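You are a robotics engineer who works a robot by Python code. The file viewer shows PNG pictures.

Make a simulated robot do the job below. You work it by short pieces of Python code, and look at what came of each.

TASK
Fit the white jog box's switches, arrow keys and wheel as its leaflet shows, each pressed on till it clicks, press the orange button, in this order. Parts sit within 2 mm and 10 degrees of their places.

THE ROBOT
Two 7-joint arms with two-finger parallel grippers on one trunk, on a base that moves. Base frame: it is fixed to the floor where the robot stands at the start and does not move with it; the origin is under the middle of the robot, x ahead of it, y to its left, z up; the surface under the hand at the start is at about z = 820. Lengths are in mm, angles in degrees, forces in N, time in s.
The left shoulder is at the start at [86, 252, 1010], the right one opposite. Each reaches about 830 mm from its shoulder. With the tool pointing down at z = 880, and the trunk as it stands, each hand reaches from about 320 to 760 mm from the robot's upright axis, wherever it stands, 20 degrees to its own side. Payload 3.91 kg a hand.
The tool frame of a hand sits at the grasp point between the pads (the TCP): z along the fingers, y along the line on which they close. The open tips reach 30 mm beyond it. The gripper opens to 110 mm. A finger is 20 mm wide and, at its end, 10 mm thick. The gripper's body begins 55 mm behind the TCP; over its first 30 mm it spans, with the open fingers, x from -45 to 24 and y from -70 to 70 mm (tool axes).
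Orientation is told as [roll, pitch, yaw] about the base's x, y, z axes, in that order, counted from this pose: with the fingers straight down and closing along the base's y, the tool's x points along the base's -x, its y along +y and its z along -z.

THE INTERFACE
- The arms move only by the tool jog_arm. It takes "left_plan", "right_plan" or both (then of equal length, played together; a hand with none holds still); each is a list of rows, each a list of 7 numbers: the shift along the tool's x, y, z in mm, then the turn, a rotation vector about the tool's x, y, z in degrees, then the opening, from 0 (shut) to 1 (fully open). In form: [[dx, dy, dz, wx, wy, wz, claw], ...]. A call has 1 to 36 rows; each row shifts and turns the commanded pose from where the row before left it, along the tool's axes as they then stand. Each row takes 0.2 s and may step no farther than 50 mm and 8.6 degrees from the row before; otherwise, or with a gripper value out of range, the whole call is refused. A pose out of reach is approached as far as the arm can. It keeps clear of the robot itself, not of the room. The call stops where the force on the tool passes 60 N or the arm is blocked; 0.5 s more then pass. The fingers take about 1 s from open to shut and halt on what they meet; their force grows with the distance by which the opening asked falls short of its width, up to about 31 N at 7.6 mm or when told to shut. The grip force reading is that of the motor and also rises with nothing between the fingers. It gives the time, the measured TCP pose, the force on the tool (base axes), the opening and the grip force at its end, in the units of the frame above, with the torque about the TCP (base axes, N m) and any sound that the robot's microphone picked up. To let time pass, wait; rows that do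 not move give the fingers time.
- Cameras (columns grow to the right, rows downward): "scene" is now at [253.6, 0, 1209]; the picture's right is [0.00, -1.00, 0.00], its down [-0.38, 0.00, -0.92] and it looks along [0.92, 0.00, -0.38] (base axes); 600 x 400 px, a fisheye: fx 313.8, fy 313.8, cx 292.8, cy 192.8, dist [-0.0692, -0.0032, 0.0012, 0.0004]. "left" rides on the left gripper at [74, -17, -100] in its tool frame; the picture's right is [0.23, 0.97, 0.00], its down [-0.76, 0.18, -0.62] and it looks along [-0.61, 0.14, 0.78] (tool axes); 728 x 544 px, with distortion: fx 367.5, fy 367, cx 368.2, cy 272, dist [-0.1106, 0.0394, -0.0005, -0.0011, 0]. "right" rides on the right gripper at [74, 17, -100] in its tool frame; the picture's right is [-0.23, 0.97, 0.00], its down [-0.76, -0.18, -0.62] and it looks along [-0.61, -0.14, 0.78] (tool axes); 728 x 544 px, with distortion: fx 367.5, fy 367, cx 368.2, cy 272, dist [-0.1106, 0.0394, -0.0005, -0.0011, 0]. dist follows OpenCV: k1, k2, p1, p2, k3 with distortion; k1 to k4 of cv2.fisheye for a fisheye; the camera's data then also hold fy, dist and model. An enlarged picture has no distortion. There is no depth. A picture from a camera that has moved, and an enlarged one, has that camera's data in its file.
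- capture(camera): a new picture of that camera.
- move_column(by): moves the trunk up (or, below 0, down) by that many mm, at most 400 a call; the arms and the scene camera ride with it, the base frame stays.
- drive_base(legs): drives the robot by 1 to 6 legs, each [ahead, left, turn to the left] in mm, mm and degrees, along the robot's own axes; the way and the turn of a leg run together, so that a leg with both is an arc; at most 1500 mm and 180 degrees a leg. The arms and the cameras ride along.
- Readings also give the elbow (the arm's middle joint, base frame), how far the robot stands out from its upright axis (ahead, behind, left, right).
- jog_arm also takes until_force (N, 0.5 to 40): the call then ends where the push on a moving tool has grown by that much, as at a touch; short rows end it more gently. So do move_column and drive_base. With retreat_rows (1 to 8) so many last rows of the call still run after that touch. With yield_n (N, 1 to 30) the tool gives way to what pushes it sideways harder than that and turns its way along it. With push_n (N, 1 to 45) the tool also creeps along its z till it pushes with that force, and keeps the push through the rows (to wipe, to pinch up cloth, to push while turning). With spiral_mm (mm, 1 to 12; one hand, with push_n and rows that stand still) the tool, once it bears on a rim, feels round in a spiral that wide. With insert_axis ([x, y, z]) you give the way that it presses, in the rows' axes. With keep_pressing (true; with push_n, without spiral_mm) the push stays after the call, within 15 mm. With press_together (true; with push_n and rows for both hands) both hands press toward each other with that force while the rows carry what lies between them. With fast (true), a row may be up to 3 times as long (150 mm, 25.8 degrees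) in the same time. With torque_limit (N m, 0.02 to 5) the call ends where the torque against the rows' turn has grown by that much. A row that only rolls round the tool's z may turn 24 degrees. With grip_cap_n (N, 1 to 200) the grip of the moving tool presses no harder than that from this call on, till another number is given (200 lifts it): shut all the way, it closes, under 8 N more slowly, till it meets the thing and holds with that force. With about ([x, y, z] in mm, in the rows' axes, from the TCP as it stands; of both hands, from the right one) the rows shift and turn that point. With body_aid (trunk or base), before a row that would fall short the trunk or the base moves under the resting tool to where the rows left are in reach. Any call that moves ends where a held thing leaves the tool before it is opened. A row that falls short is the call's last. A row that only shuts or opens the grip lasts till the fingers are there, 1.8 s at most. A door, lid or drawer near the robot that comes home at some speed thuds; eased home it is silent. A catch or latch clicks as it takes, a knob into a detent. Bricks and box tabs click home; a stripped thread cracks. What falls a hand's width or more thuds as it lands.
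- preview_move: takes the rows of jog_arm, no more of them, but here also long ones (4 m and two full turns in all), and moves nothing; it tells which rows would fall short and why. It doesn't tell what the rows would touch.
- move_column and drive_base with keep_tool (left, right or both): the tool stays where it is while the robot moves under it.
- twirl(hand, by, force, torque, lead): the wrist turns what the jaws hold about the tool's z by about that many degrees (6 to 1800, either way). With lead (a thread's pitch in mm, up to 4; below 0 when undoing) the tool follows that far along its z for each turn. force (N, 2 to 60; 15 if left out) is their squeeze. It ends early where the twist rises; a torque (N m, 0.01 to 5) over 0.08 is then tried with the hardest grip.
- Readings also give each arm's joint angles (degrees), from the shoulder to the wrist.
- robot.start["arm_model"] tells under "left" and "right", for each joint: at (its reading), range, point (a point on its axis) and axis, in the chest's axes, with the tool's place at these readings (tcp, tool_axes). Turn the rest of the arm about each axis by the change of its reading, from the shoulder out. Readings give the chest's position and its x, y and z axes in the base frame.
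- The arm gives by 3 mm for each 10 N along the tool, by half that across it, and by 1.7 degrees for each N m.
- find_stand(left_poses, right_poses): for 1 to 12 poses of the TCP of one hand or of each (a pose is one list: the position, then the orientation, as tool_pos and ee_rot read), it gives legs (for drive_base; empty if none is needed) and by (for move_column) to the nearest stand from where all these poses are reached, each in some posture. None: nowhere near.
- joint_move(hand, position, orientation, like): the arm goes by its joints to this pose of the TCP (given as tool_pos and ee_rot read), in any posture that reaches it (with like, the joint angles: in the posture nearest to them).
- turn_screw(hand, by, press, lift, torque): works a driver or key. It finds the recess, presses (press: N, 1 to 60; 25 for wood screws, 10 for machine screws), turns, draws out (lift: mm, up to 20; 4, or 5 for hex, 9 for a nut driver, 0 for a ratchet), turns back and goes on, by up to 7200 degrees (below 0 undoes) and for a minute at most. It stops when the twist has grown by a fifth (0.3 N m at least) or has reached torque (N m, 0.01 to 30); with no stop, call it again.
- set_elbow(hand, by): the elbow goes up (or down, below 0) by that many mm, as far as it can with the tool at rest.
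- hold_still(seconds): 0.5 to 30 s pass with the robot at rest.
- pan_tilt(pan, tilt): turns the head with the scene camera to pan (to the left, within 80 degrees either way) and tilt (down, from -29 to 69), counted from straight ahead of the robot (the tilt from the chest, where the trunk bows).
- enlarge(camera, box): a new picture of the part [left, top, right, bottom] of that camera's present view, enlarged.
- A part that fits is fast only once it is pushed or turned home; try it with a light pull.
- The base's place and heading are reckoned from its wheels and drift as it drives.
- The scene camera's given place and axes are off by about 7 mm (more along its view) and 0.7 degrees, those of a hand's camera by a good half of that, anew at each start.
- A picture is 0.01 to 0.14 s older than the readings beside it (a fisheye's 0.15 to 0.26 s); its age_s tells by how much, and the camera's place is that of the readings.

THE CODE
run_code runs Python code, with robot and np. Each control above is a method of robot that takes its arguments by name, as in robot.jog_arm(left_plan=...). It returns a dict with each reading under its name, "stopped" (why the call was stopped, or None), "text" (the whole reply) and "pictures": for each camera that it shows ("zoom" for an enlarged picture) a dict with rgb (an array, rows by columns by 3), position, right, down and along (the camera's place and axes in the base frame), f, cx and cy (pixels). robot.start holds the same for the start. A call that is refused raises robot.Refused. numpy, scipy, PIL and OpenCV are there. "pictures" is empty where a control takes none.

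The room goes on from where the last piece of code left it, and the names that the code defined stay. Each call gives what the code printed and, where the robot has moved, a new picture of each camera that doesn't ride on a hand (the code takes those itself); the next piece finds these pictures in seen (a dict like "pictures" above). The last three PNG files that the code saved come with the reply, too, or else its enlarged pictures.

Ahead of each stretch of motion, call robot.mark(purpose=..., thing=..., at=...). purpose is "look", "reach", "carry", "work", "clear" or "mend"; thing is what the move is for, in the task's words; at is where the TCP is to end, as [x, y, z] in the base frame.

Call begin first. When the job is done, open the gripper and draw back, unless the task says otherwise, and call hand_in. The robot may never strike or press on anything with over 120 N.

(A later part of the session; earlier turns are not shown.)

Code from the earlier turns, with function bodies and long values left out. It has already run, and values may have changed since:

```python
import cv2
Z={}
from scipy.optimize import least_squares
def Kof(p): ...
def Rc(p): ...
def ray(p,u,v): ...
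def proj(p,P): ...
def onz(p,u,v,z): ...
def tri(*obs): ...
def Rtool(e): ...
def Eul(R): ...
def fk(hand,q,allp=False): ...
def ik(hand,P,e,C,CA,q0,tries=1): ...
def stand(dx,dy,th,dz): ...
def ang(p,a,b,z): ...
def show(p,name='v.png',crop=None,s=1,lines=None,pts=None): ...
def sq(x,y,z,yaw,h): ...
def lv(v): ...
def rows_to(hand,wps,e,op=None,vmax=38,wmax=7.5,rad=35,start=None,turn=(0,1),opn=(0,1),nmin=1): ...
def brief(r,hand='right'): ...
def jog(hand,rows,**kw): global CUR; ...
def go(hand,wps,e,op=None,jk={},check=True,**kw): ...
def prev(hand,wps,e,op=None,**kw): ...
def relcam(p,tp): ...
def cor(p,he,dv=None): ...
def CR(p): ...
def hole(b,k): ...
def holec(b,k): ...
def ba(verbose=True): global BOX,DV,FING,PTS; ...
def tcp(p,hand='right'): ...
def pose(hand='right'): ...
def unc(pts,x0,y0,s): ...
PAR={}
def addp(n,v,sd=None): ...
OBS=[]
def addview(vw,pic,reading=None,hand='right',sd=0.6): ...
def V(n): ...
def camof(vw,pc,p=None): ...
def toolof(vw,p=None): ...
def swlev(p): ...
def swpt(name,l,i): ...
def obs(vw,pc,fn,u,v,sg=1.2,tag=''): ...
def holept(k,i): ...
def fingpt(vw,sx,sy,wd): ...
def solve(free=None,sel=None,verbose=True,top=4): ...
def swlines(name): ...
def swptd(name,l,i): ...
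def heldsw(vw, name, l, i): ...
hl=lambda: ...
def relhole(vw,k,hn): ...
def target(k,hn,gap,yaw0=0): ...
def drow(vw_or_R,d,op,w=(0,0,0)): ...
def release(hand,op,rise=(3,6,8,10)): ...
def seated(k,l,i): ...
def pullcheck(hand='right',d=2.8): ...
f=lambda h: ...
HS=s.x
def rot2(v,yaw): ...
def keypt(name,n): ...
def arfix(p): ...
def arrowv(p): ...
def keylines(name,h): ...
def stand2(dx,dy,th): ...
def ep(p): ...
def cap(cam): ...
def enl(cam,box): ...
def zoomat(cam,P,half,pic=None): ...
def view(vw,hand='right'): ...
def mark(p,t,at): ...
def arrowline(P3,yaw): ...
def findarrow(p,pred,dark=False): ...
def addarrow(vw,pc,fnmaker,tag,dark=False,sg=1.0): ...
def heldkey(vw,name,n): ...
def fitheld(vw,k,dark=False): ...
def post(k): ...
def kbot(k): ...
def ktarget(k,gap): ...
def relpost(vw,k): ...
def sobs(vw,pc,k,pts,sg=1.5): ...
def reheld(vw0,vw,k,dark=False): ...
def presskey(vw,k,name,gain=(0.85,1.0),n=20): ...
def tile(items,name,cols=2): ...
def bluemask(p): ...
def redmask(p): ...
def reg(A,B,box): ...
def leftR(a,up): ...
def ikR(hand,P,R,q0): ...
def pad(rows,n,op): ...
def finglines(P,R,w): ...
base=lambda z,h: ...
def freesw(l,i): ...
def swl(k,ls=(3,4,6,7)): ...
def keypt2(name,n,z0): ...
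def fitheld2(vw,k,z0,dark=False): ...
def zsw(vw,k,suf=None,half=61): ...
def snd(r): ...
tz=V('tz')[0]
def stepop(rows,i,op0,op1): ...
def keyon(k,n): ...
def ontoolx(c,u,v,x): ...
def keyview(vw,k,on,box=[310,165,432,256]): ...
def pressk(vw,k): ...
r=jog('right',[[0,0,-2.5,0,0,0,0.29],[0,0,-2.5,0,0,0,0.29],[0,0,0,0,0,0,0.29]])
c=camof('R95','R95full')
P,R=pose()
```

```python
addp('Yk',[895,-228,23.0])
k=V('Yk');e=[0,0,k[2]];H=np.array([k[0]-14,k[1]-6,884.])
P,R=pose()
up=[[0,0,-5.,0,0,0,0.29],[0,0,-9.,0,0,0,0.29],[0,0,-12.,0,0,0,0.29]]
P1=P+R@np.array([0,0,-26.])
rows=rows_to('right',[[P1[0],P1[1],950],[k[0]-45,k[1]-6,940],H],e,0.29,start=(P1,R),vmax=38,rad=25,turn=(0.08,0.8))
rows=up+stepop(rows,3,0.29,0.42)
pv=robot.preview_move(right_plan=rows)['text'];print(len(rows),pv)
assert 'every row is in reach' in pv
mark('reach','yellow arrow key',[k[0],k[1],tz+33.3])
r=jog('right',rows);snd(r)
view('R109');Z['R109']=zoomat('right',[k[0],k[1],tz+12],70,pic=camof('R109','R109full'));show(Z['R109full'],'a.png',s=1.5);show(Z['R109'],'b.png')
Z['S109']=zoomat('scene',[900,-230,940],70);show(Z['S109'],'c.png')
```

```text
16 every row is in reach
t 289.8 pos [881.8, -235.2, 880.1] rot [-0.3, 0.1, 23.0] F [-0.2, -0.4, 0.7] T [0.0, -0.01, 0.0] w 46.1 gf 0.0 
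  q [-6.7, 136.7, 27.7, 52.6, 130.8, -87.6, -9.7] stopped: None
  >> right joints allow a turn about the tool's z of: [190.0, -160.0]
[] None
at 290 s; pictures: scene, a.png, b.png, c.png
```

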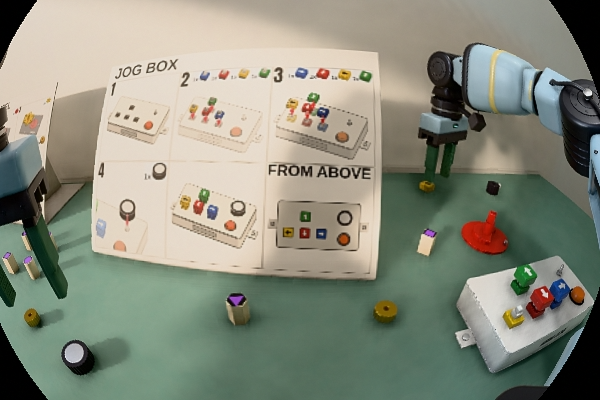

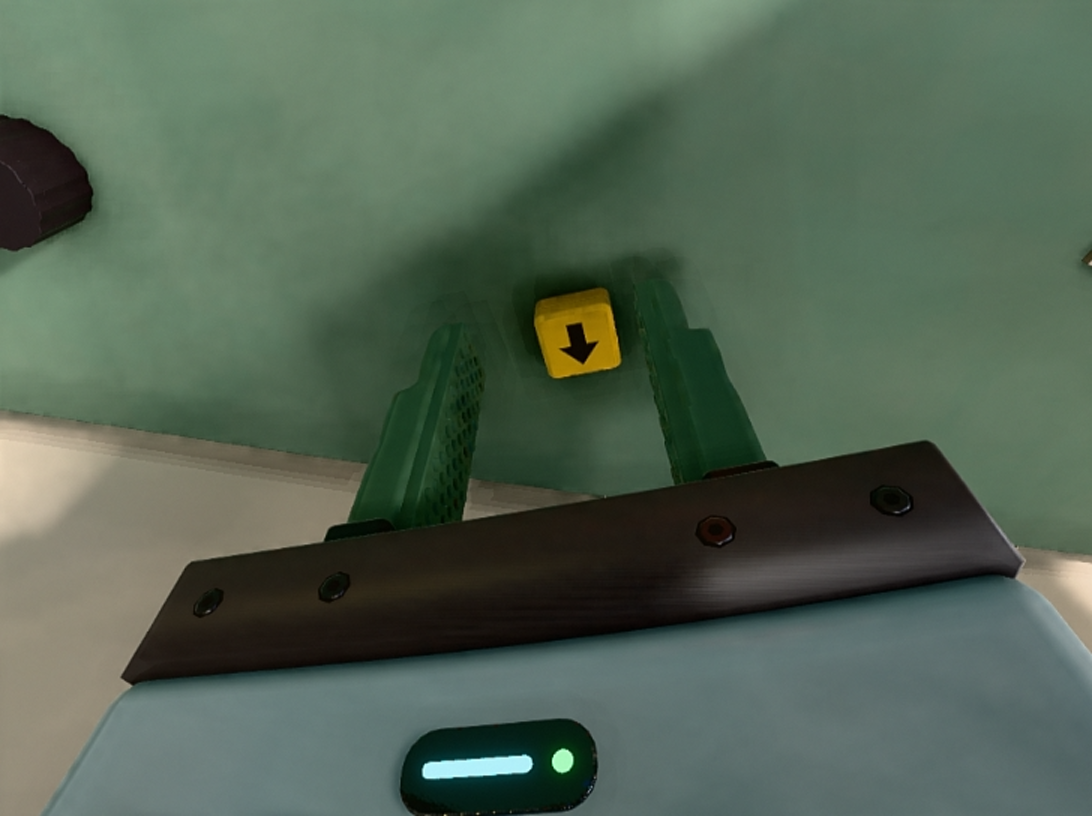

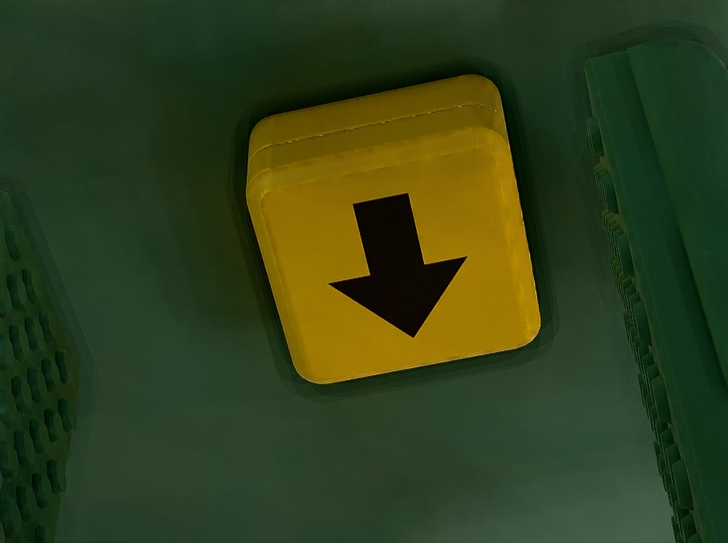

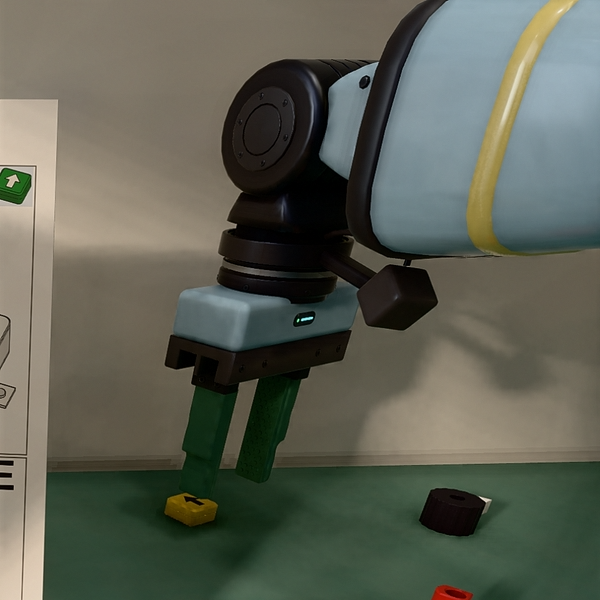

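```python
c=camof('R109','R109');p0=onz(c,400,262,tz+12.24);addp('Yk',[p0[0],p0[1],23.])
addarrow('R109','R109',lambda n:keypt('Yk',n),'Yk',True)
solve(['Yk'],lambda o:o[0]=='R109')
c=camof('R109','R109full');print([onz(c,u/1.5,v/1.5,tz) for u,v in((5,411),(200,438),(540,487),(1080,552))],[onz(c,u/1.5,v/1.5,tz) for u,v in((200,458),(500,503))])
print(toolof('R109')[0])
```

```text
Yk shift [-3.04  7.51] err 0.08
Yk [ 893.9  -224.68   22.09] sd [0.04 0.04 0.33]
rms 0.31 [('R109', 'Ykhr', np.float64(0.4)), ('R109', 'Ykil', np.float64(0.3)), ('R109', 'Yktl', np.float64(0.3)), ('R109', 'Yktr', np.float64(0.3))]
[array([ 969.73, -453.54,  820.04]), array([ 970.92, -371.28,  820.04]), array([ 975.22, -225.94,  820.04]), array([982.67,  65.25, 820.04])] [array([ 983.23, -374.32,  820.04]), array([ 988.45, -242.11,  820.04])]
[ 880.14 -234.35  880.84]
at 290 s; pictures: none, as the robot has not moved
```

```python
k=V('Yk');P,R=toolof('R109');T=np.array([k[0],k[1],tz+33.6]);e=[0,0,k[2]]
r=go('right',[[k[0]-0.5,k[1]-0.3,870],T],e,0.42,start=(P,R),vmax=9,rad=8,turn=(0,0.5),jk=dict(until_force=6));snd(r)
view('R110');Z['R110']=enl('right',[310,165,432,256]);show(Z['R110'],'b.png')
addarrow('R110','R110',lambda n:keypt('Yk',n),'Yk',True)
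solve(['dvR110'],lambda o:o[0]=='R110')
P,R=toolof('R110');print(P,Eul(R),R.T@(np.r_[k[:2],tz+12.24]-P))
```

```text
t 291.9 pos [895.2, -226.1, 854.1] rot [0.2, -0.1, 21.9] F [-0.7, -0.7, 0.3] T [-0.01, -0.03, -0.02] w 46.1 gf 0.1 
  q [-12.2, 136.9, 32.0, 50.0, 129.5, -86.2, -8.5] stopped: None
  >> right joints allow a turn about the tool's z of: [190.0, -160.0]
[] None
Yk shift [-4.46 12.88] err 0.1
dvR110 [ 0.01  0.03 -0.01 -1.4   0.07 -0.72] sd [0.08 0.08 0.08 0.3  0.2  0.41]
rms 0.32 [('R110', 'Yktl', np.float64(0.4)), ('R110', 'Yktip', np.float64(0.4)), ('R110', 'Ykhl', np.float64(0.3)), ('R110', 'Ykil', np.float64(0.3))]
[ 893.37 -224.99  854.19] [ 0.14 -0.04 22.03] [-0.59  0.03 21.91]
at 292 s; pictures: scene, b.png
```

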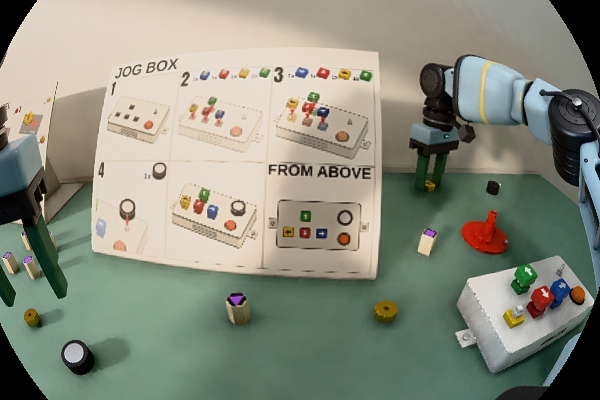

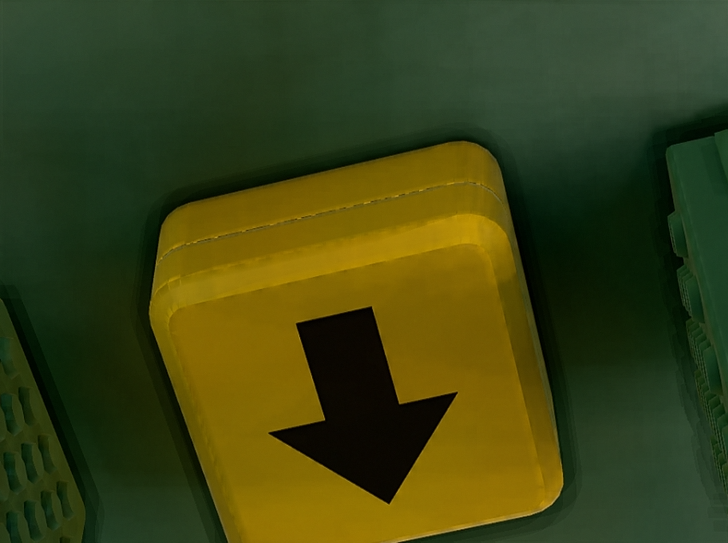

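```python
r=jog('right',[[0,0,0,0,0,0,0.0]]);snd(r)
view('R111');Z['R111']=enl('right',[310,165,432,256]);show(Z['R111'],'a.png')
addp('hkY',[0,0,toolof('R111')[0][2]-tz-V('kh')[0],0],[3,0.3,0.7,1.5])
addarrow('R111','R111',lambda n:heldkey('R111','hkY',n),'hkY',True)
solve(['hkY'],lambda o:o[0]=='R111')
print(toolof('R111')[0],ktarget('Y',0))
assert 22.5<r['right_grip_width']<25.5 and abs(V('hkY')[0])<2.5
T,e=ktarget('Y',7)
P,R=toolof('R111')
rows=rows_to('right',[[P[0]-35,P[1]+5,948],[T[0],T[1],955],T],e,0.0,start=(P,R),vmax=38,rad=30,turn=(0.2,0.9))
pv=robot.preview_move(right_plan=rows)['text'];print(len(rows),pv)
assert 'every row is in reach' in pv
mark('carry','yellow arrow key',ktarget('Y',-5)[0])
r=jog('right',rows);snd(r)
keyview('R112','Y','RBG',[310,150,432,241]);show(Z['R112full'],'b.png',s=1.5)
```

```text
t 292.6 pos [895.2, -226.1, 854.0] rot [0.2, -0.1, 21.9] F [-0.4, 0.7, 0.4] T [0.01, 0.0, 0.01] w 24.3 gf 30.5 
  q [-12.2, 136.9, 32.0, 50.0, 129.4, -86.2, -8.5] stopped: None
  >> left_mean force: [0.02, -0.07, -0.37]
  >> right_mean force: [0.09, 0.21, 0.06]
  >> right joints allow a turn about the tool's z of: [190.0, -160.0]
[] None
hkY shift [ 1.49 12.25] err 0.09
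hkY [-0.68 -0.06 21.59  0.01] sd [0.27 0.07 0.44 0.24]
rms 0.41 [('R111', 'hkYhr', np.float64(0.8)), ('R111', 'hkYtip', np.float64(0.6)), ('R111', 'hkYhl', np.float64(0.3)), ('R111', 'hkYtr', np.float64(0.3))]
[ 894.26 -225.23  854.38] (array([ 511.23, -147.69,  914.27]), [0, 0, np.float64(88.37080030840514)])
15 every row is in reach
t 296.1 pos [512.2, -149.4, 919.6] rot [-0.1, -0.1, 88.5] F [-1.0, 0.0, -0.2] T [0.03, -0.01, 0.02] w 24.3 gf 30.9 
  q [44.0, 107.2, 37.7, 138.3, 132.9, -101.4, -8.4] stopped: None
  >> right joints allow a turn about the tool's z of: [210.0, -170.0]
[] None
onR shift [23.35 -2.32] err 0.14
Traceback (most recent call last):
  File "code182", line 15, in <module>
    keyview('R112','Y','RBG',[310,150,432,241]);show(Z['R112full'],'b.png',s=1.5)
    ~~~~~~~^^^^^^^^^^^^^^^^^^^^^^^^^^^^^^^^^^^^
  File "code162", line 13, in keyview
    addarrow(vw,vw+kk,lambda n:keyon(kk,n),'on'+kk,kk=='Y')
    ~~~~~~~~^^^^^^^^^^^^^^^^^^^^^^^^^^^^^^^^^^^^^^^^^^^^^^^
  File "code73", line 25, in addarrow
    q,e=findarrow(Z[pc],pred,dark);print(tag,'shift',(q-pred).mean(0),'err',round(e,2))
        ~~~~~~~~~^^^^^^^^^^^^^^^^^
  File "code73", line 20, in findarrow
    s=(k==i)&(t[:,i]>0.12)&(t[:,i]<0.88);vx,vy,x0,y0=cv2.fitLine(ct[s].astype(np.float32),cv2.DIST_HUBER,0,0.01,0.01).ravel();L.append(np.array([vy,-vx,vx*y0-vy*x0]))
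                                                     ~~~~~~~~~~~^^^^^^^^^^^^^^^^^^^^^^^^^^^^^^^^^^^^^^^^^^^^^^^^^^^^^
cv2.error: OpenCV(4.12.0) /io/opencv/modules/imgproc/src/linefit.cpp:50: error: (-215:Assertion failed) count > 0 in function 'fitLine2D_wods'
at 296 s; pictures: scene, a.png
```

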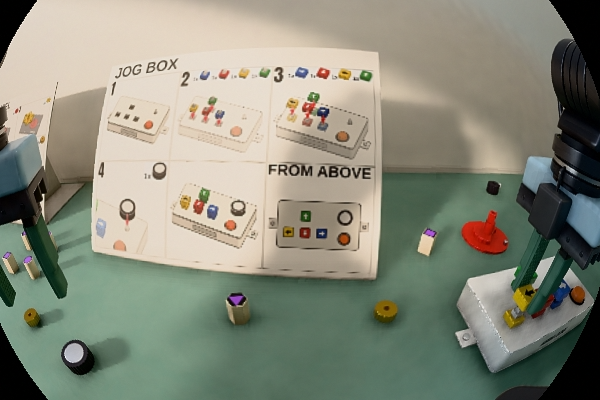

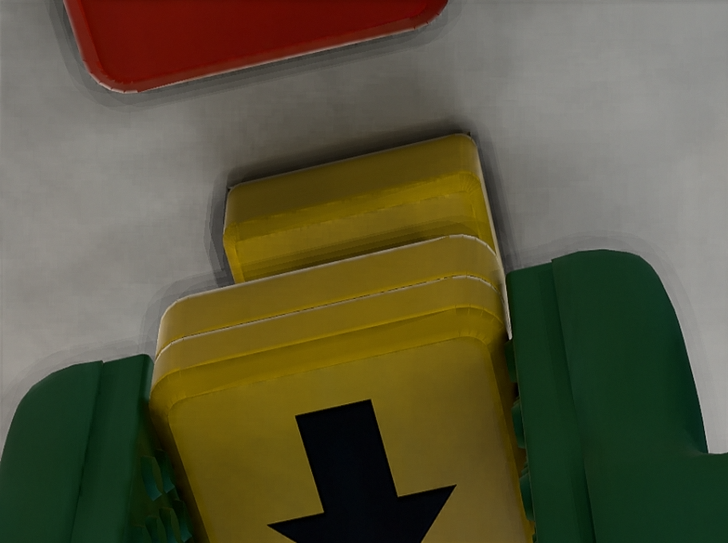

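```python
show(Z['R112full'],'a.png',s=1.5);show(Z['R112B'],'b.png')
vw='R112';Z[vw+'G']=zoomat('right',post('G')-[0,0,1],66,pic=camof(vw,vw+'full'));show(Z['R112G'],'c.png')
addarrow(vw,vw+'G',lambda n:keyon('G',n),'onG')
pp={n:V(n) for n in PAR};print(proj(camof(vw,vw),np.array([holept('Y',i)(pp) for i in range(4)])))
```

```text
onG shift [22.42 -2.33] err 0.11
[[270.43 400.02]
 [496.56 351.28]
 [447.65 134.68]
 [206.6  190.49]]
at 296 s; pictures: a.png, b.png, c.png
```

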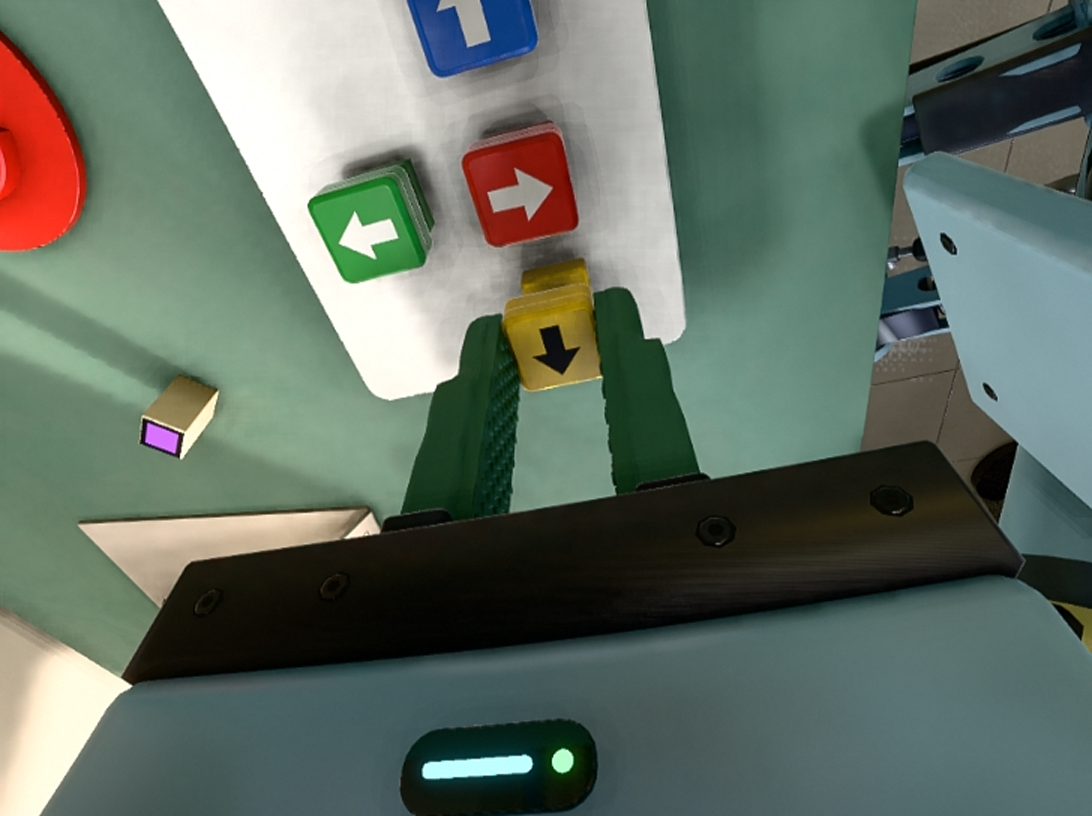

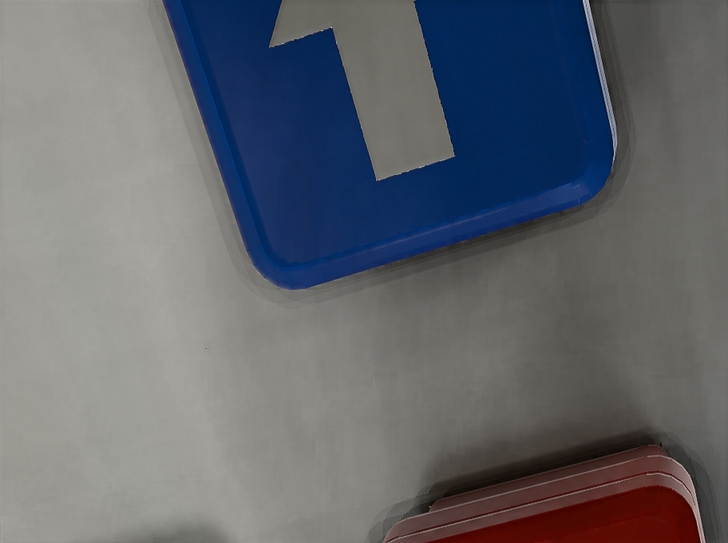

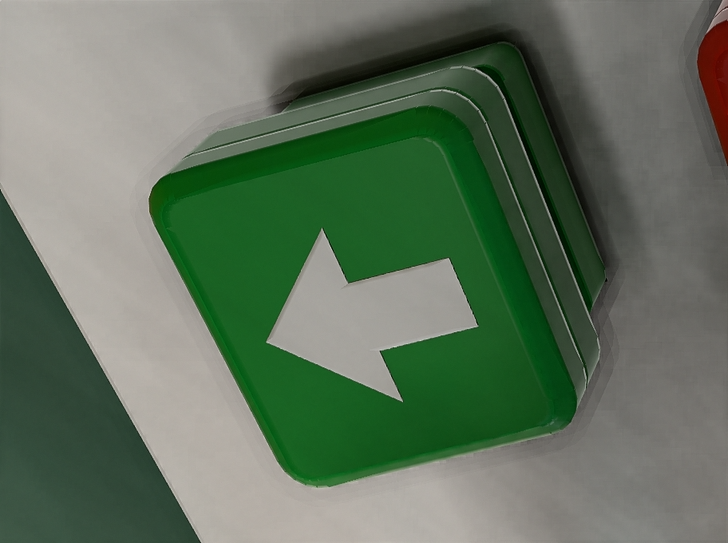

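```python
sobs('R112','R112','Y',[('h',3,229,187),('h',2,470,132)])
solve(['dvR112','onG'],lambda o:o[0]=='R112')
print(toolof('R112')[0],relpost('R112','Y'))
```

```text
dvR112 [ 0.02 -0.07 -0.05  1.34 -0.06 -0.46] sd [0.07 0.08 0.07 0.2  0.18 0.28]
onG [ 0.02 -0.02  0.01] sd [0.07 0.06 0.24]
rms 0.5 [('R112', 'Y3', np.float64(1.4)), ('R112', 'Y2', np.float64(1.0)), ('R112G', 'onGhl', np.float64(0.5)), ('R112R', 'onRhl', np.float64(0.4))]
[ 512.12 -149.96  920.41] (array([-0.91,  2.2 , -6.15]), array([-0.03, -0.13,  0.13]))
at 296 s; pictures: none, as the robot has not moved
```

```python
d,de=relpost('R112','Y')
mark('work','yellow arrow key',ktarget('Y',-8.5)[0])
dz=d[2]+2.2
r=jog('right',[drow('R112',[0.5*d[0],0.55*d[1],dz/2],0.0,(0,0.05,-0.05)),drow('R112',[0.3*d[0],0.35*d[1],dz/2],0.0,(0,0.05,-0.05))],until_force=4);snd(r)
keyview('R113','Y','RG')
```

```text
t 296.9 pos [512.6, -145.8, 915.9] rot [-0.1, -0.1, 88.5] F [0.4, 0.3, 0.7] T [0.01, 0.02, 0.0] w 24.3 gf 30.7 
  q [43.4, 107.8, 37.6, 138.9, 132.8, -100.1, -8.1] stopped: None
  >> right joints allow a turn about the tool's z of: [210.0, -170.0]
[] None
onR shift [11.3  10.24] err 0.14
onG shift [12.82  9.8 ] err 0.11
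dvR113 [ 0.    0.01 -0.05  0.39 -1.03 -0.95] sd [0.08 0.08 0.05 0.18 0.19 0.17]
rms 0.3 [('R113G', 'onGhr', np.float64(0.5)), ('R113R', 'onRtip', np.float64(0.4)), ('R113R', 'onRir', np.float64(0.4)), ('R113G', 'onGtip', np.float64(0.3))]
[ 511.53 -146.43  917.03] (array([-0.28, -1.3 , -2.76]), array([ 0.03, -0.07,  0.14]))
at 297 s; pictures: scene, a.png
```

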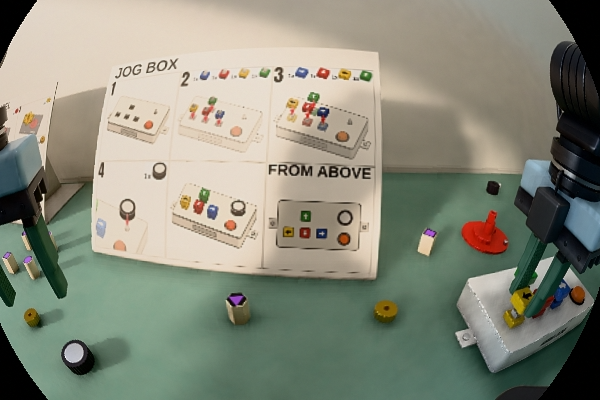

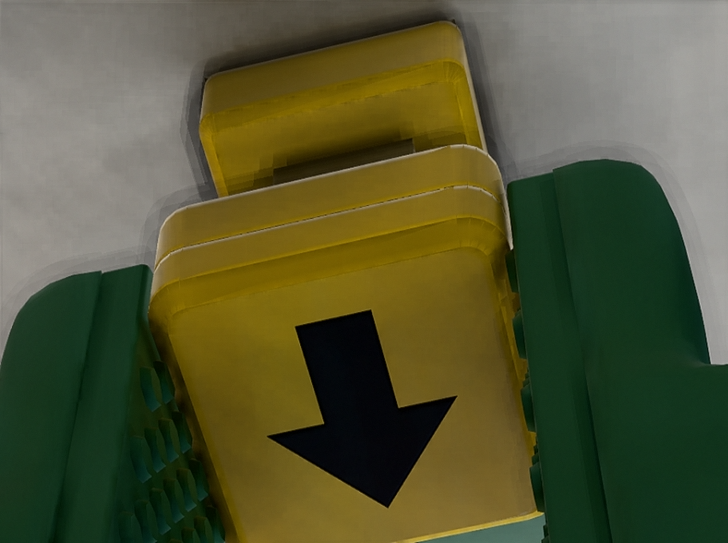

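```python
r=jog('right',[drow('R113',[-0.2,-1.15,-1.6],0.0)],until_force=4);snd(r)
keyview('R114','Y','RG')
```

```text
t 297.5 pos [510.7, -148.4, 915.8] rot [-0.1, -0.2, 88.5] F [0.1, 0.3, 0.8] T [0.01, -0.04, 0.01] w 24.3 gf 31.2 
  q [43.8, 107.2, 37.5, 139.2, 132.7, -100.5, -7.9] stopped: None
  >> right joints allow a turn about the tool's z of: [210.0, -170.0]
[] None
onR shift [21.47 -8.61] err 0.14
onG shift [20.04 -7.83] err 0.11
dvR114 [ 0.01 -0.   -0.02  1.78 -0.37  0.35] sd [0.08 0.08 0.05 0.18 0.19 0.17]
rms 0.28 [('R114R', 'onRtip', np.float64(0.5)), ('R114R', 'onRhl', np.float64(0.4)), ('R114G', 'onGhr', np.float64(0.4)), ('R114R', 'onRtl', np.float64(0.3))]
[ 510.27 -147.83  916.03] (array([ 1.  ,  0.05, -1.76]), array([ 0.05, -0.15,  0.17]))
at 297 s; pictures: scene, a.png
```

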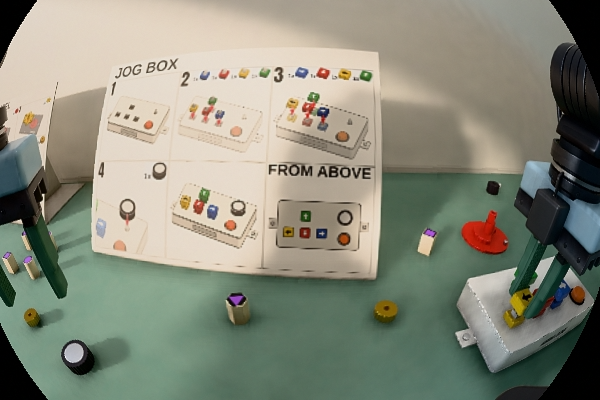

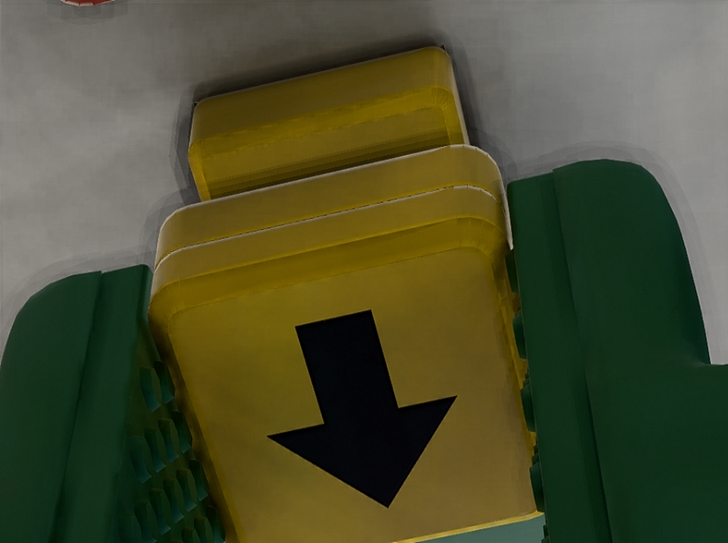

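```python
r=jog('right',[drow('R114',[0.55,0.05,-1.3],0.0)],until_force=4);snd(r)
keyview('R115','Y','RG')
OBS[:]=[o for o in OBS if not o[6].startswith('hkY')]
h0=V('hkY').copy();addp('hkY',h0,[3,0.3,0.3,1.5])
addarrow('R115','R115',lambda n:heldkey('R115','hkY',n),'hkY',True)
solve(['hkY'],lambda o:o[0]=='R115');print(h0,relpost('R115','Y'))
```

```text
t 297.9 pos [511.1, -149.0, 914.5] rot [0.0, -0.1, 88.5] F [0.0, -0.3, 0.0] T [0.01, 0.03, 0.01] w 24.3 gf 30.7 
  q [43.6, 107.1, 37.3, 139.2, 132.5, -100.4, -8.0] stopped: None
  >> right joints allow a turn about the tool's z of: [210.0, -170.0]
[] None
onR shift [ 17.9 -14.3] err 0.15
onG shift [ 18.17 -13.13] err 0.11
dvR115 [ 0.01  0.01 -0.05  0.85 -0.32  1.22] sd [0.08 0.08 0.05 0.18 0.19 0.17]
rms 0.32 [('R115R', 'onRhr', np.float64(0.5)), ('R115G', 'onGtip', np.float64(0.5)), ('R115G', 'onGhr', np.float64(0.5)), ('R115R', 'onRtl', np.float64(0.4))]
[ 511.14 -147.98  915.03] (array([ 0.1 ,  0.23, -0.77]), array([ 0.02, -0.1 ,  0.13]))
hkY shift [-0.09 -0.27] err 0.09
hkY [-0.63 -0.05 21.54  0.03] sd [0.16 0.05 0.26 0.24]
rms 0.33 [('R115', 'hkYhr', np.float64(0.6)), ('R115', 'hkYtip', np.float64(0.5)), ('R115R', 'onRhr', np.float64(0.5)), ('R115G', 'onGtip', np.float64(0.5))]
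[-0.68 -0.06 21.59  0.01] (array([ 0.11,  0.29, -0.81]), array([ 0.02, -0.1 ,  0.15]))
at 298 s; pictures: scene, a.png
```

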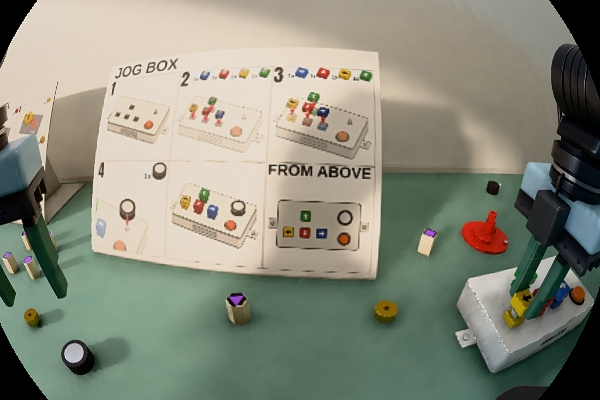

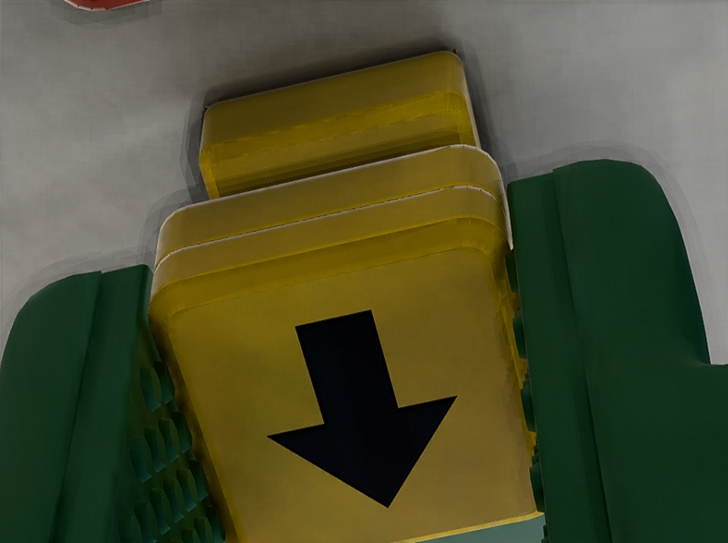

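```python
r=jog('right',[drow('R115',[0.03,0.1,-1.3],0.0)]+[drow('R115',[0,0,-1.3],0.0)]*5+[[0,0,0,0,0,0,0]]*3,until_force=4.5);snd(r)
keyview('R116','Y','RG')
```

```text
t 299.9 pos [511.6, -147.1, 906.3] rot [-0.1, 0.0, 88.5] F [-0.5, -2.5, 1.2] T [-0.09, 0.01, -0.02] w 24.3 gf 30.6 
  q [43.1, 106.9, 36.8, 140.1, 131.5, -99.6, -7.6] stopped: None
  >> left_mean force: [0.23, -0.17, 0.04]
  >> right_mean force: [-0.28, -2.74, 0.91]
  >> right joints allow a turn about the tool's z of: [210.0, -170.0]
[] None
onR shift [20.39 -8.61] err 0.15
onG shift [21.25 -7.12] err 0.11
dvR116 [ 0.01  0.02 -0.11  1.26  0.01 -0.15] sd [0.08 0.08 0.05 0.17 0.18 0.16]
rms 0.32 [('R116G', 'onGhr', np.float64(0.6)), ('R116R', 'onRtip', np.float64(0.5)), ('R116G', 'onGir', np.float64(0.4)), ('R116G', 'onGtip', np.float64(0.4))]
[ 511.28 -147.09  907.86] (array([-0.02, -0.56,  6.36]), array([ 0.04, -0.01,  0.19]))
at 300 s; pictures: scene, a.png
```

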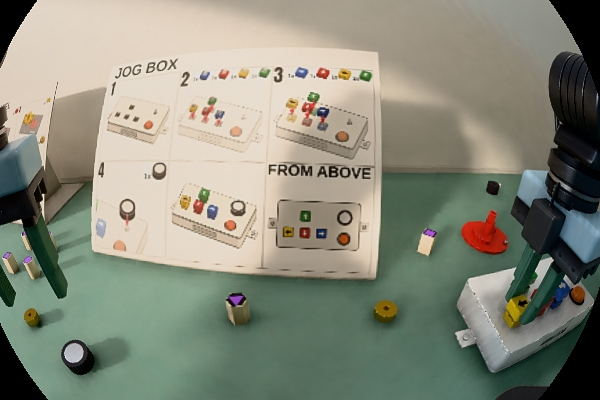

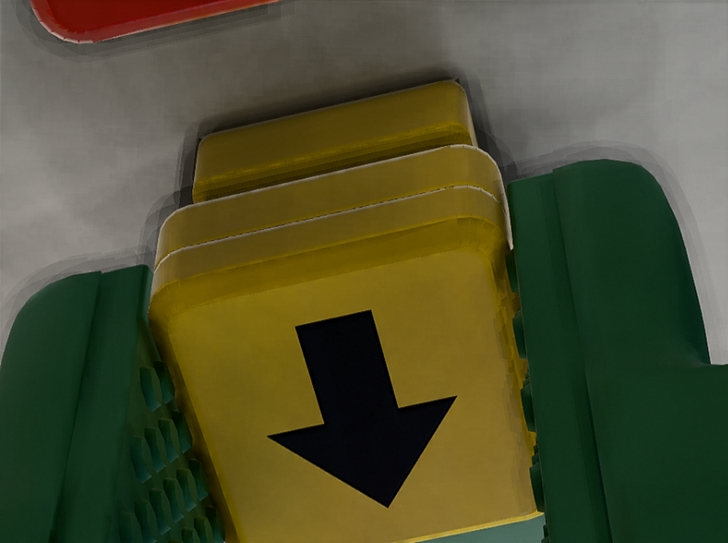

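```python
r=jog('right',[drow('R116',[0,-0.8,-0.8],0.0)]+[[0,0,0,0,0,0,0]]*3);snd(r)
keyview('R117','Y','RG')
```

```text
t 300.8 pos [511.0, -148.2, 906.2] rot [-0.1, -0.1, 88.5] F [0.4, -1.4, 1.8] T [-0.05, -0.02, 0.02] w 24.3 gf 31.4 
  q [43.2, 106.5, 36.7, 140.3, 131.4, -99.7, -7.5] stopped: None
  >> left_mean force: [0.29, -0.18, -0.08]
  >> right_mean force: [0.29, -0.74, 1.9]
  >> right joints allow a turn about the tool's z of: [210.0, -170.0]
[] None
onR shift [ 20.12 -14.78] err 0.15
onG shift [ 18.48 -13.55] err 0.11
dvR117 [ 0.01 -0.   -0.02  1.25 -0.04 -0.01] sd [0.08 0.08 0.04 0.17 0.18 0.16]
rms 0.34 [('R117G', 'onGhl', np.float64(0.5)), ('R117G', 'onGtl', np.float64(0.5)), ('R117R', 'onRtl', np.float64(0.5)), ('R117R', 'onRhl', np.float64(0.4))]
[ 510.9  -147.31  907.14] (array([ 0.34, -0.35,  7.08]), array([-0.  , -0.04,  0.13]))
at 301 s; pictures: scene, a.png
```

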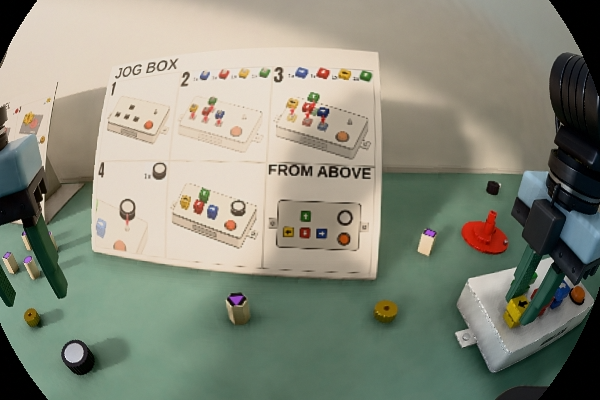

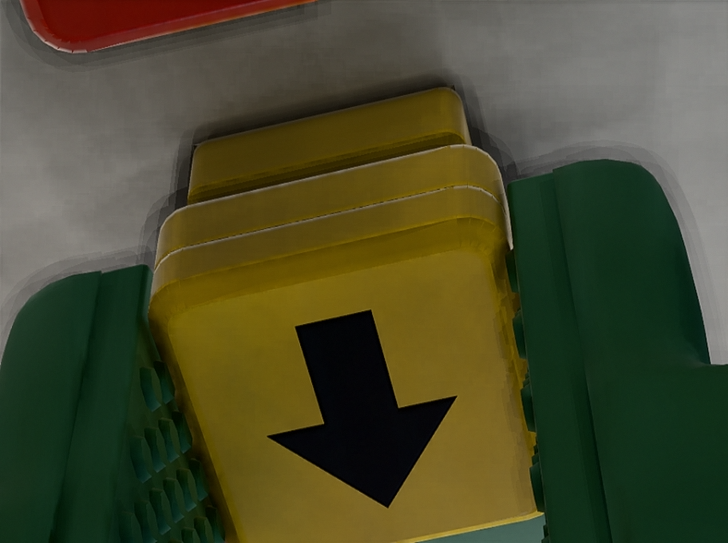

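```python
r=jog('right',[drow('R117',[0.22,-0.38,-0.5],0.0)]+[[0,0,0,0,0,0,0]]*2);snd(r)
keyview('R118','Y','RG')
```

```text
t 301.5 pos [511.5, -147.8, 905.0] rot [-0.1, 0.0, 88.5] F [1.4, -0.9, 1.2] T [-0.02, 0.01, 0.04] w 24.3 gf 30.9 
  q [43.2, 106.5, 36.7, 140.4, 131.2, -99.8, -7.5] stopped: None
  >> left_mean force: [0.01, -0.04, -0.56]
  >> right_mean force: [0.69, -1.38, 1.03]
  >> right joints allow a turn about the tool's z of: [210.0, -170.0]
  >> heard: snap
['heard: snap'] None
onR shift [32.38  0.76] err 0.16
onG shift [31.42 -0.17] err 0.12
dvR118 [ 0.   -0.02  0.03  2.4  -1.38 -0.77] sd [0.08 0.08 0.04 0.17 0.18 0.16]
rms 0.32 [('R118R', 'onRtip', np.float64(0.5)), ('R118R', 'onRhl', np.float64(0.5)), ('R118G', 'onGhl', np.float64(0.5)), ('R118G', 'onGil', np.float64(0.4))]
[ 511.13 -147.72  906.38] (array([0.11, 0.16, 7.85]), array([0.  , 0.12, 0.14]))
at 302 s; pictures: scene, a.png
```

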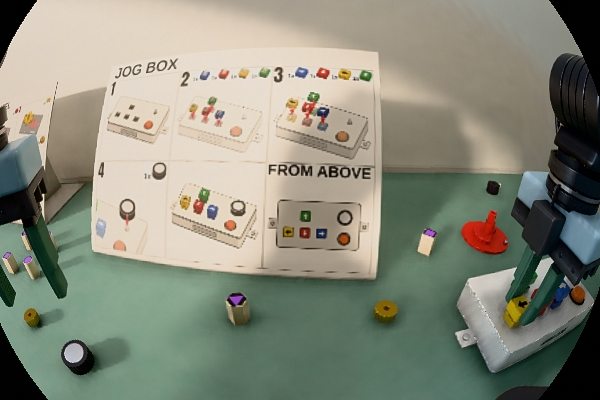

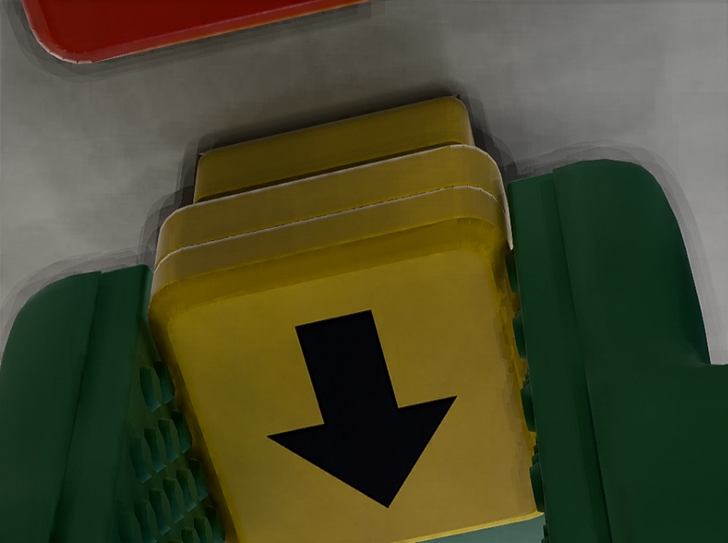

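```python
mark('clear','yellow arrow key',[511,-148,932])
r=jog('right',[[0,0,0,0,0,0,0.32]]);snd(r);print(r['text'])
view('L119','left');Z['L119']=zoomat('left',[521.5,317.5,836],61,pic=camof('L119','L119full'));show(Z['L119full'],'a.png',s=1.5);show(Z['L119'],'b.png')
Z['S119']=zoomat('scene',[521.5,317.5,830],30);show(Z['S119'],'c.png')
```

```text
t 302.1 pos [511.5, -147.7, 904.9] rot [-0.1, 0.0, 88.5] F [-0.7, 0.0, 0.2] T [0.0, 0.02, 0.01] w 35.3 gf 0.2 
  q [43.2, 106.5, 36.6, 140.4, 131.2, -99.8, -7.5] stopped: None
  >> left_mean force: [0.09, -0.18, 0.06]
  >> right_mean force: [0.03, -0.65, 0.58]
  >> right joints allow a turn about the tool's z of: [210.0, -170.0]
[] None
time: 302.1
left_tool_pos: [520.3, 318.7, 952.2]
left_ee_rot: [-0.2, 0.0, 22.2]
left_contact_force: [0.6, 1.2, 0.4]
left_mean force: [0.09, -0.18, 0.06]
left_torque: [-0.01, -0.02, 0.0]
left_grip_width: 60.8
left_finger_force: 0.0
left_joint angles: [150.2, 27.7, -74.3, 99.0, 112.5, -110.6, 78.4]
left_elbow: [341.3, 537.4, 1022.3]
right_tool_pos: [511.5, -147.7, 904.9]
right_ee_rot: [-0.1, 0.0, 88.5]
right_contact_force: [-0.7, 0.0, 0.2]
right_mean force: [0.03, -0.65, 0.58]
right_torque: [0.0, 0.02, 0.01]
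right_grip_width: 35.3
right_finger_force: 0.2
right_joint angles: [43.2, 106.5, 36.6, 140.4, 131.2, -99.8, -7.5]
right_elbow: [441.7, -439.8, 1022.1]
right joints allow a turn about the tool's z of: [210.0, -170.0]
trunk travel left (down, up): [-173.0, 341.0]
robot x, y, heading: [115.4, 36.9, 22.0]
stands out: [528.0, 324.0, 452.0, 640.0]
chest position: [201.5, 74.0, 923.6]
chest axes: [[0.7057, 0.281, -0.6504], [-0.3699, 0.9291, 0.0], [0.6043, 0.2405, 0.7596]]
head pan, tilt: [-26.9, 27.9]
at 302 s; pictures: scene, a.png, b.png, c.png
```

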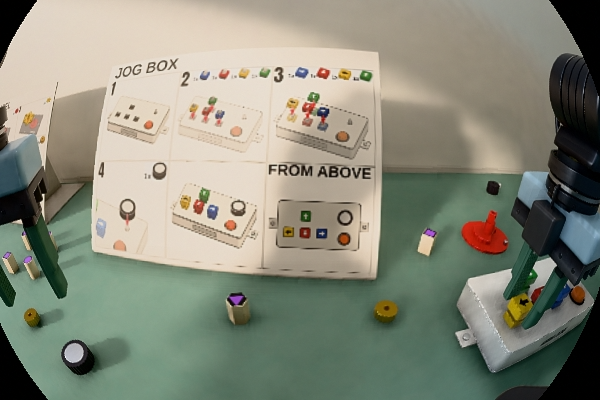

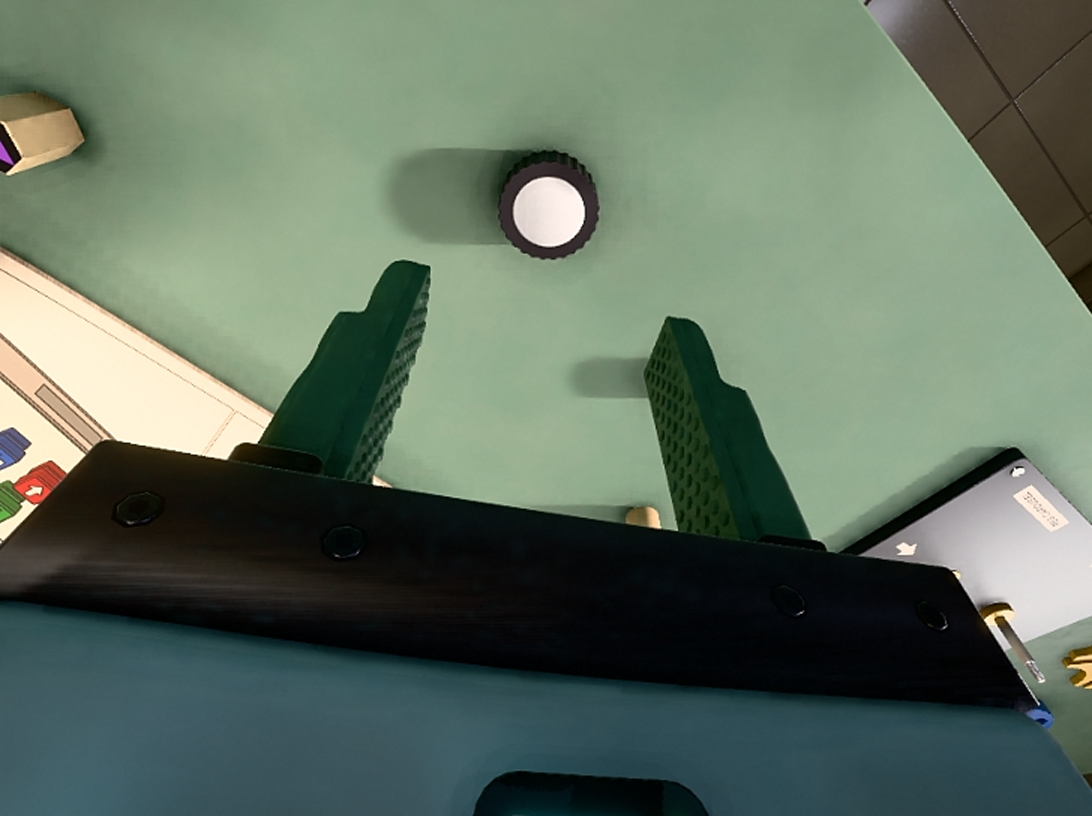

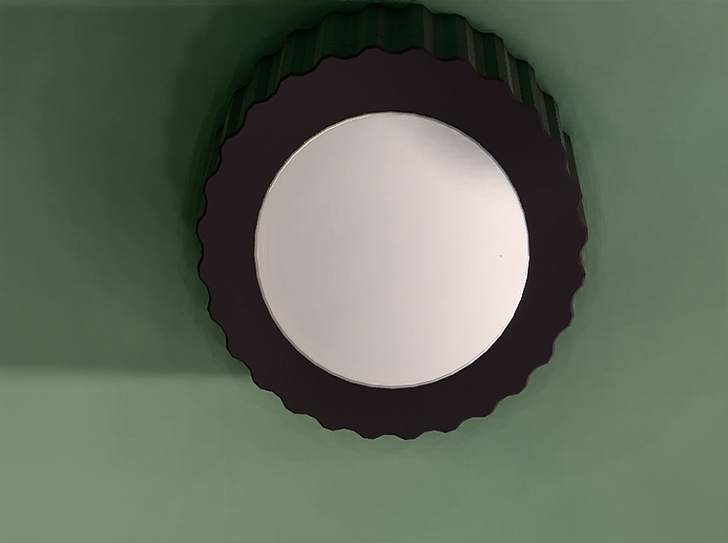

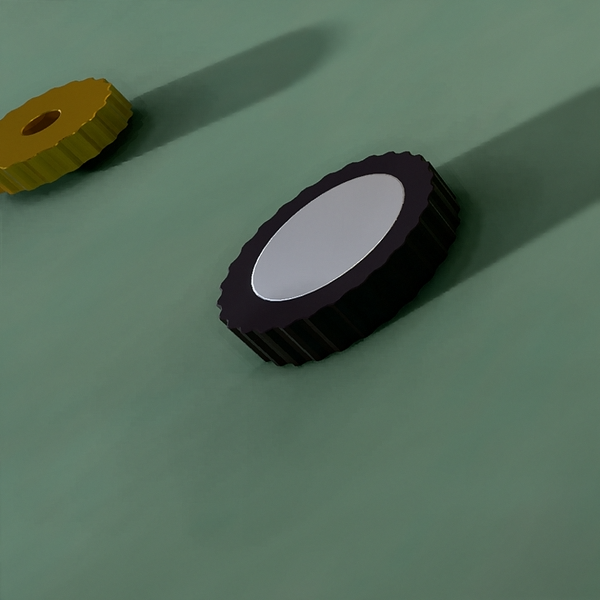

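```python
def disc(pic,c0=None):
    im=pic['rgb'].astype(float);g=cv2.GaussianBlur(im.min(2),(0,0),1.0)
    if c0 is None:c0=(g.shape[1]//2,g.shape[0]//2)
    th=0.5*(np.median(g[c0[1]-20:c0[1]+20,c0[0]-20:c0[0]+20])+np.percentile(g,8))
    n,lab=cv2.connectedComponents((g>th).astype(np.uint8));m=(lab==lab[c0[1],c0[0]]).astype(np.uint8)
    ct=max(cv2.findContours(m,cv2.RETR_EXTERNAL,cv2.CHAIN_APPROX_NONE)[0],key=len)[:,0]
    H,W=g.shape;return ct[(ct[:,0]>1)&(ct[:,0]<W-2)&(ct[:,1]>1)&(ct[:,1]<H-2)][::6].astype(float)
c=camof('L119','L119');dp=disc(Z['L119'],(390,250))
top=[(197,265),(588,235),(410,440),(375,45),(210,315),(581,187),(250,78),(500,80),(292,411),(552,363),(227,342),(583,280)]
bot=[(383,2),(465,15),(337,10),(287,35),(532,65),(571,135),(420,5)]
def f(v):
    x,y,h,Rr,rd=v;o=[]
    for pts,z,rr in((dp,tz+h+0.3,rd),(top,tz+h,Rr),(bot,tz,Rr)):
        o+=[np.hypot(*(onz(c,u,w,z)[:2]-[x,y]))-rr for u,w in pts]
    return o
s=least_squares(f,[521,317,17,17,12]);print(s.x,np.std(s.fun));WH=s.x
P,R=pose()
for yw in(88,45,0,120):
    print(yw);prev('right',[[P[0],P[1],960],[WH[0],WH[1],960],[WH[0],WH[1],855]],[0,0,yw],0.5,start=(P,R))
PL,RL=pose('left')
for yw in(22,-30,-70):
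    print('L',yw);prev('left',[[549,-290,960],[549,-290,900]],[0,0,yw],0.5,start=(PL,RL))
```

```text
[517.73 318.43  16.21  19.95  13.77] 0.16085336918161638
88
19 rows right hand would fall short: row 9, 10, 11, 12, 13, 14, 15, 16 (row 9: joint 2 at its end (1 is at the shoulder); short by 9.0 mm and 0.0 degrees; the last pose is in reach with the trunk moved by 150.0 mm; with body_aid the robot looks for a place from which the rows are in reach)
45
19 rows right hand would fall short: row 9, 10, 11, 12, 13, 14, 15, 16 (row 9: joint 2 at its end (1 is at the shoulder); short by 9.0 mm and 1.0 degrees; the last pose is in reach with the trunk moved by 150.0 mm; with body_aid the robot looks for a place from which the rows are in reach)
0
19 rows right hand would fall short: row 9, 10, 11, 12, 13, 14, 15, 16 (row 9: joint 2 at its end (1 is at the shoulder); short by 9.0 mm and 1.0 degrees; the last pose is in reach with the trunk moved by 150.0 mm; with body_aid the robot looks for a place from which the rows are in reach)
120
19 rows right hand would fall short: row 9, 10, 11, 12, 13, 14, 15, 16 (row 9: joint 2 at its end (1 is at the shoulder); short by 9.0 mm and 1.0 degrees; the last pose is in reach with the trunk moved by 150.0 mm; with body_aid the robot looks for a place from which the rows are in reach)
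L 22
20 rows left hand would fall short: row 9, 10, 11, 12, 13, 14, 15, 16, 17, 18 (row 9: the arm would meet the robot's body; short by 29.0 mm and 0.0 degrees; no clear posture reaches the last pose from here; it does with the base 0.0 mm ahead and -300.0 to the left and the trunk moved by 300.0; with body_aid the robot looks for a place from which the rows are in reach)
L -30
20 rows left hand would fall short: row 9, 10, 11, 12, 13, 14, 15, 16, 17, 18 (row 9: the arm would meet the robot's body; short by 33.0 mm and 3.0 degrees; no clear posture reaches the last pose from here; it does with the base 0.0 mm ahead and -300.0 to the left and the trunk moved by 300.0; with body_aid the robot looks for a place from which the rows are in reach)
L -70
20 rows left hand would fall short: row 9, 10, 11, 12, 13, 14, 15, 16, 17 (row 9: the arm would meet the robot's body; short by 37.0 mm and 5.0 degrees; no clear posture reaches the last pose from here; it does with the base 0.0 mm ahead and -300.0 to the left and the trunk moved by 300.0; with body_aid the robot looks for a place from which the rows are in reach)
at 302 s; pictures: scene
```

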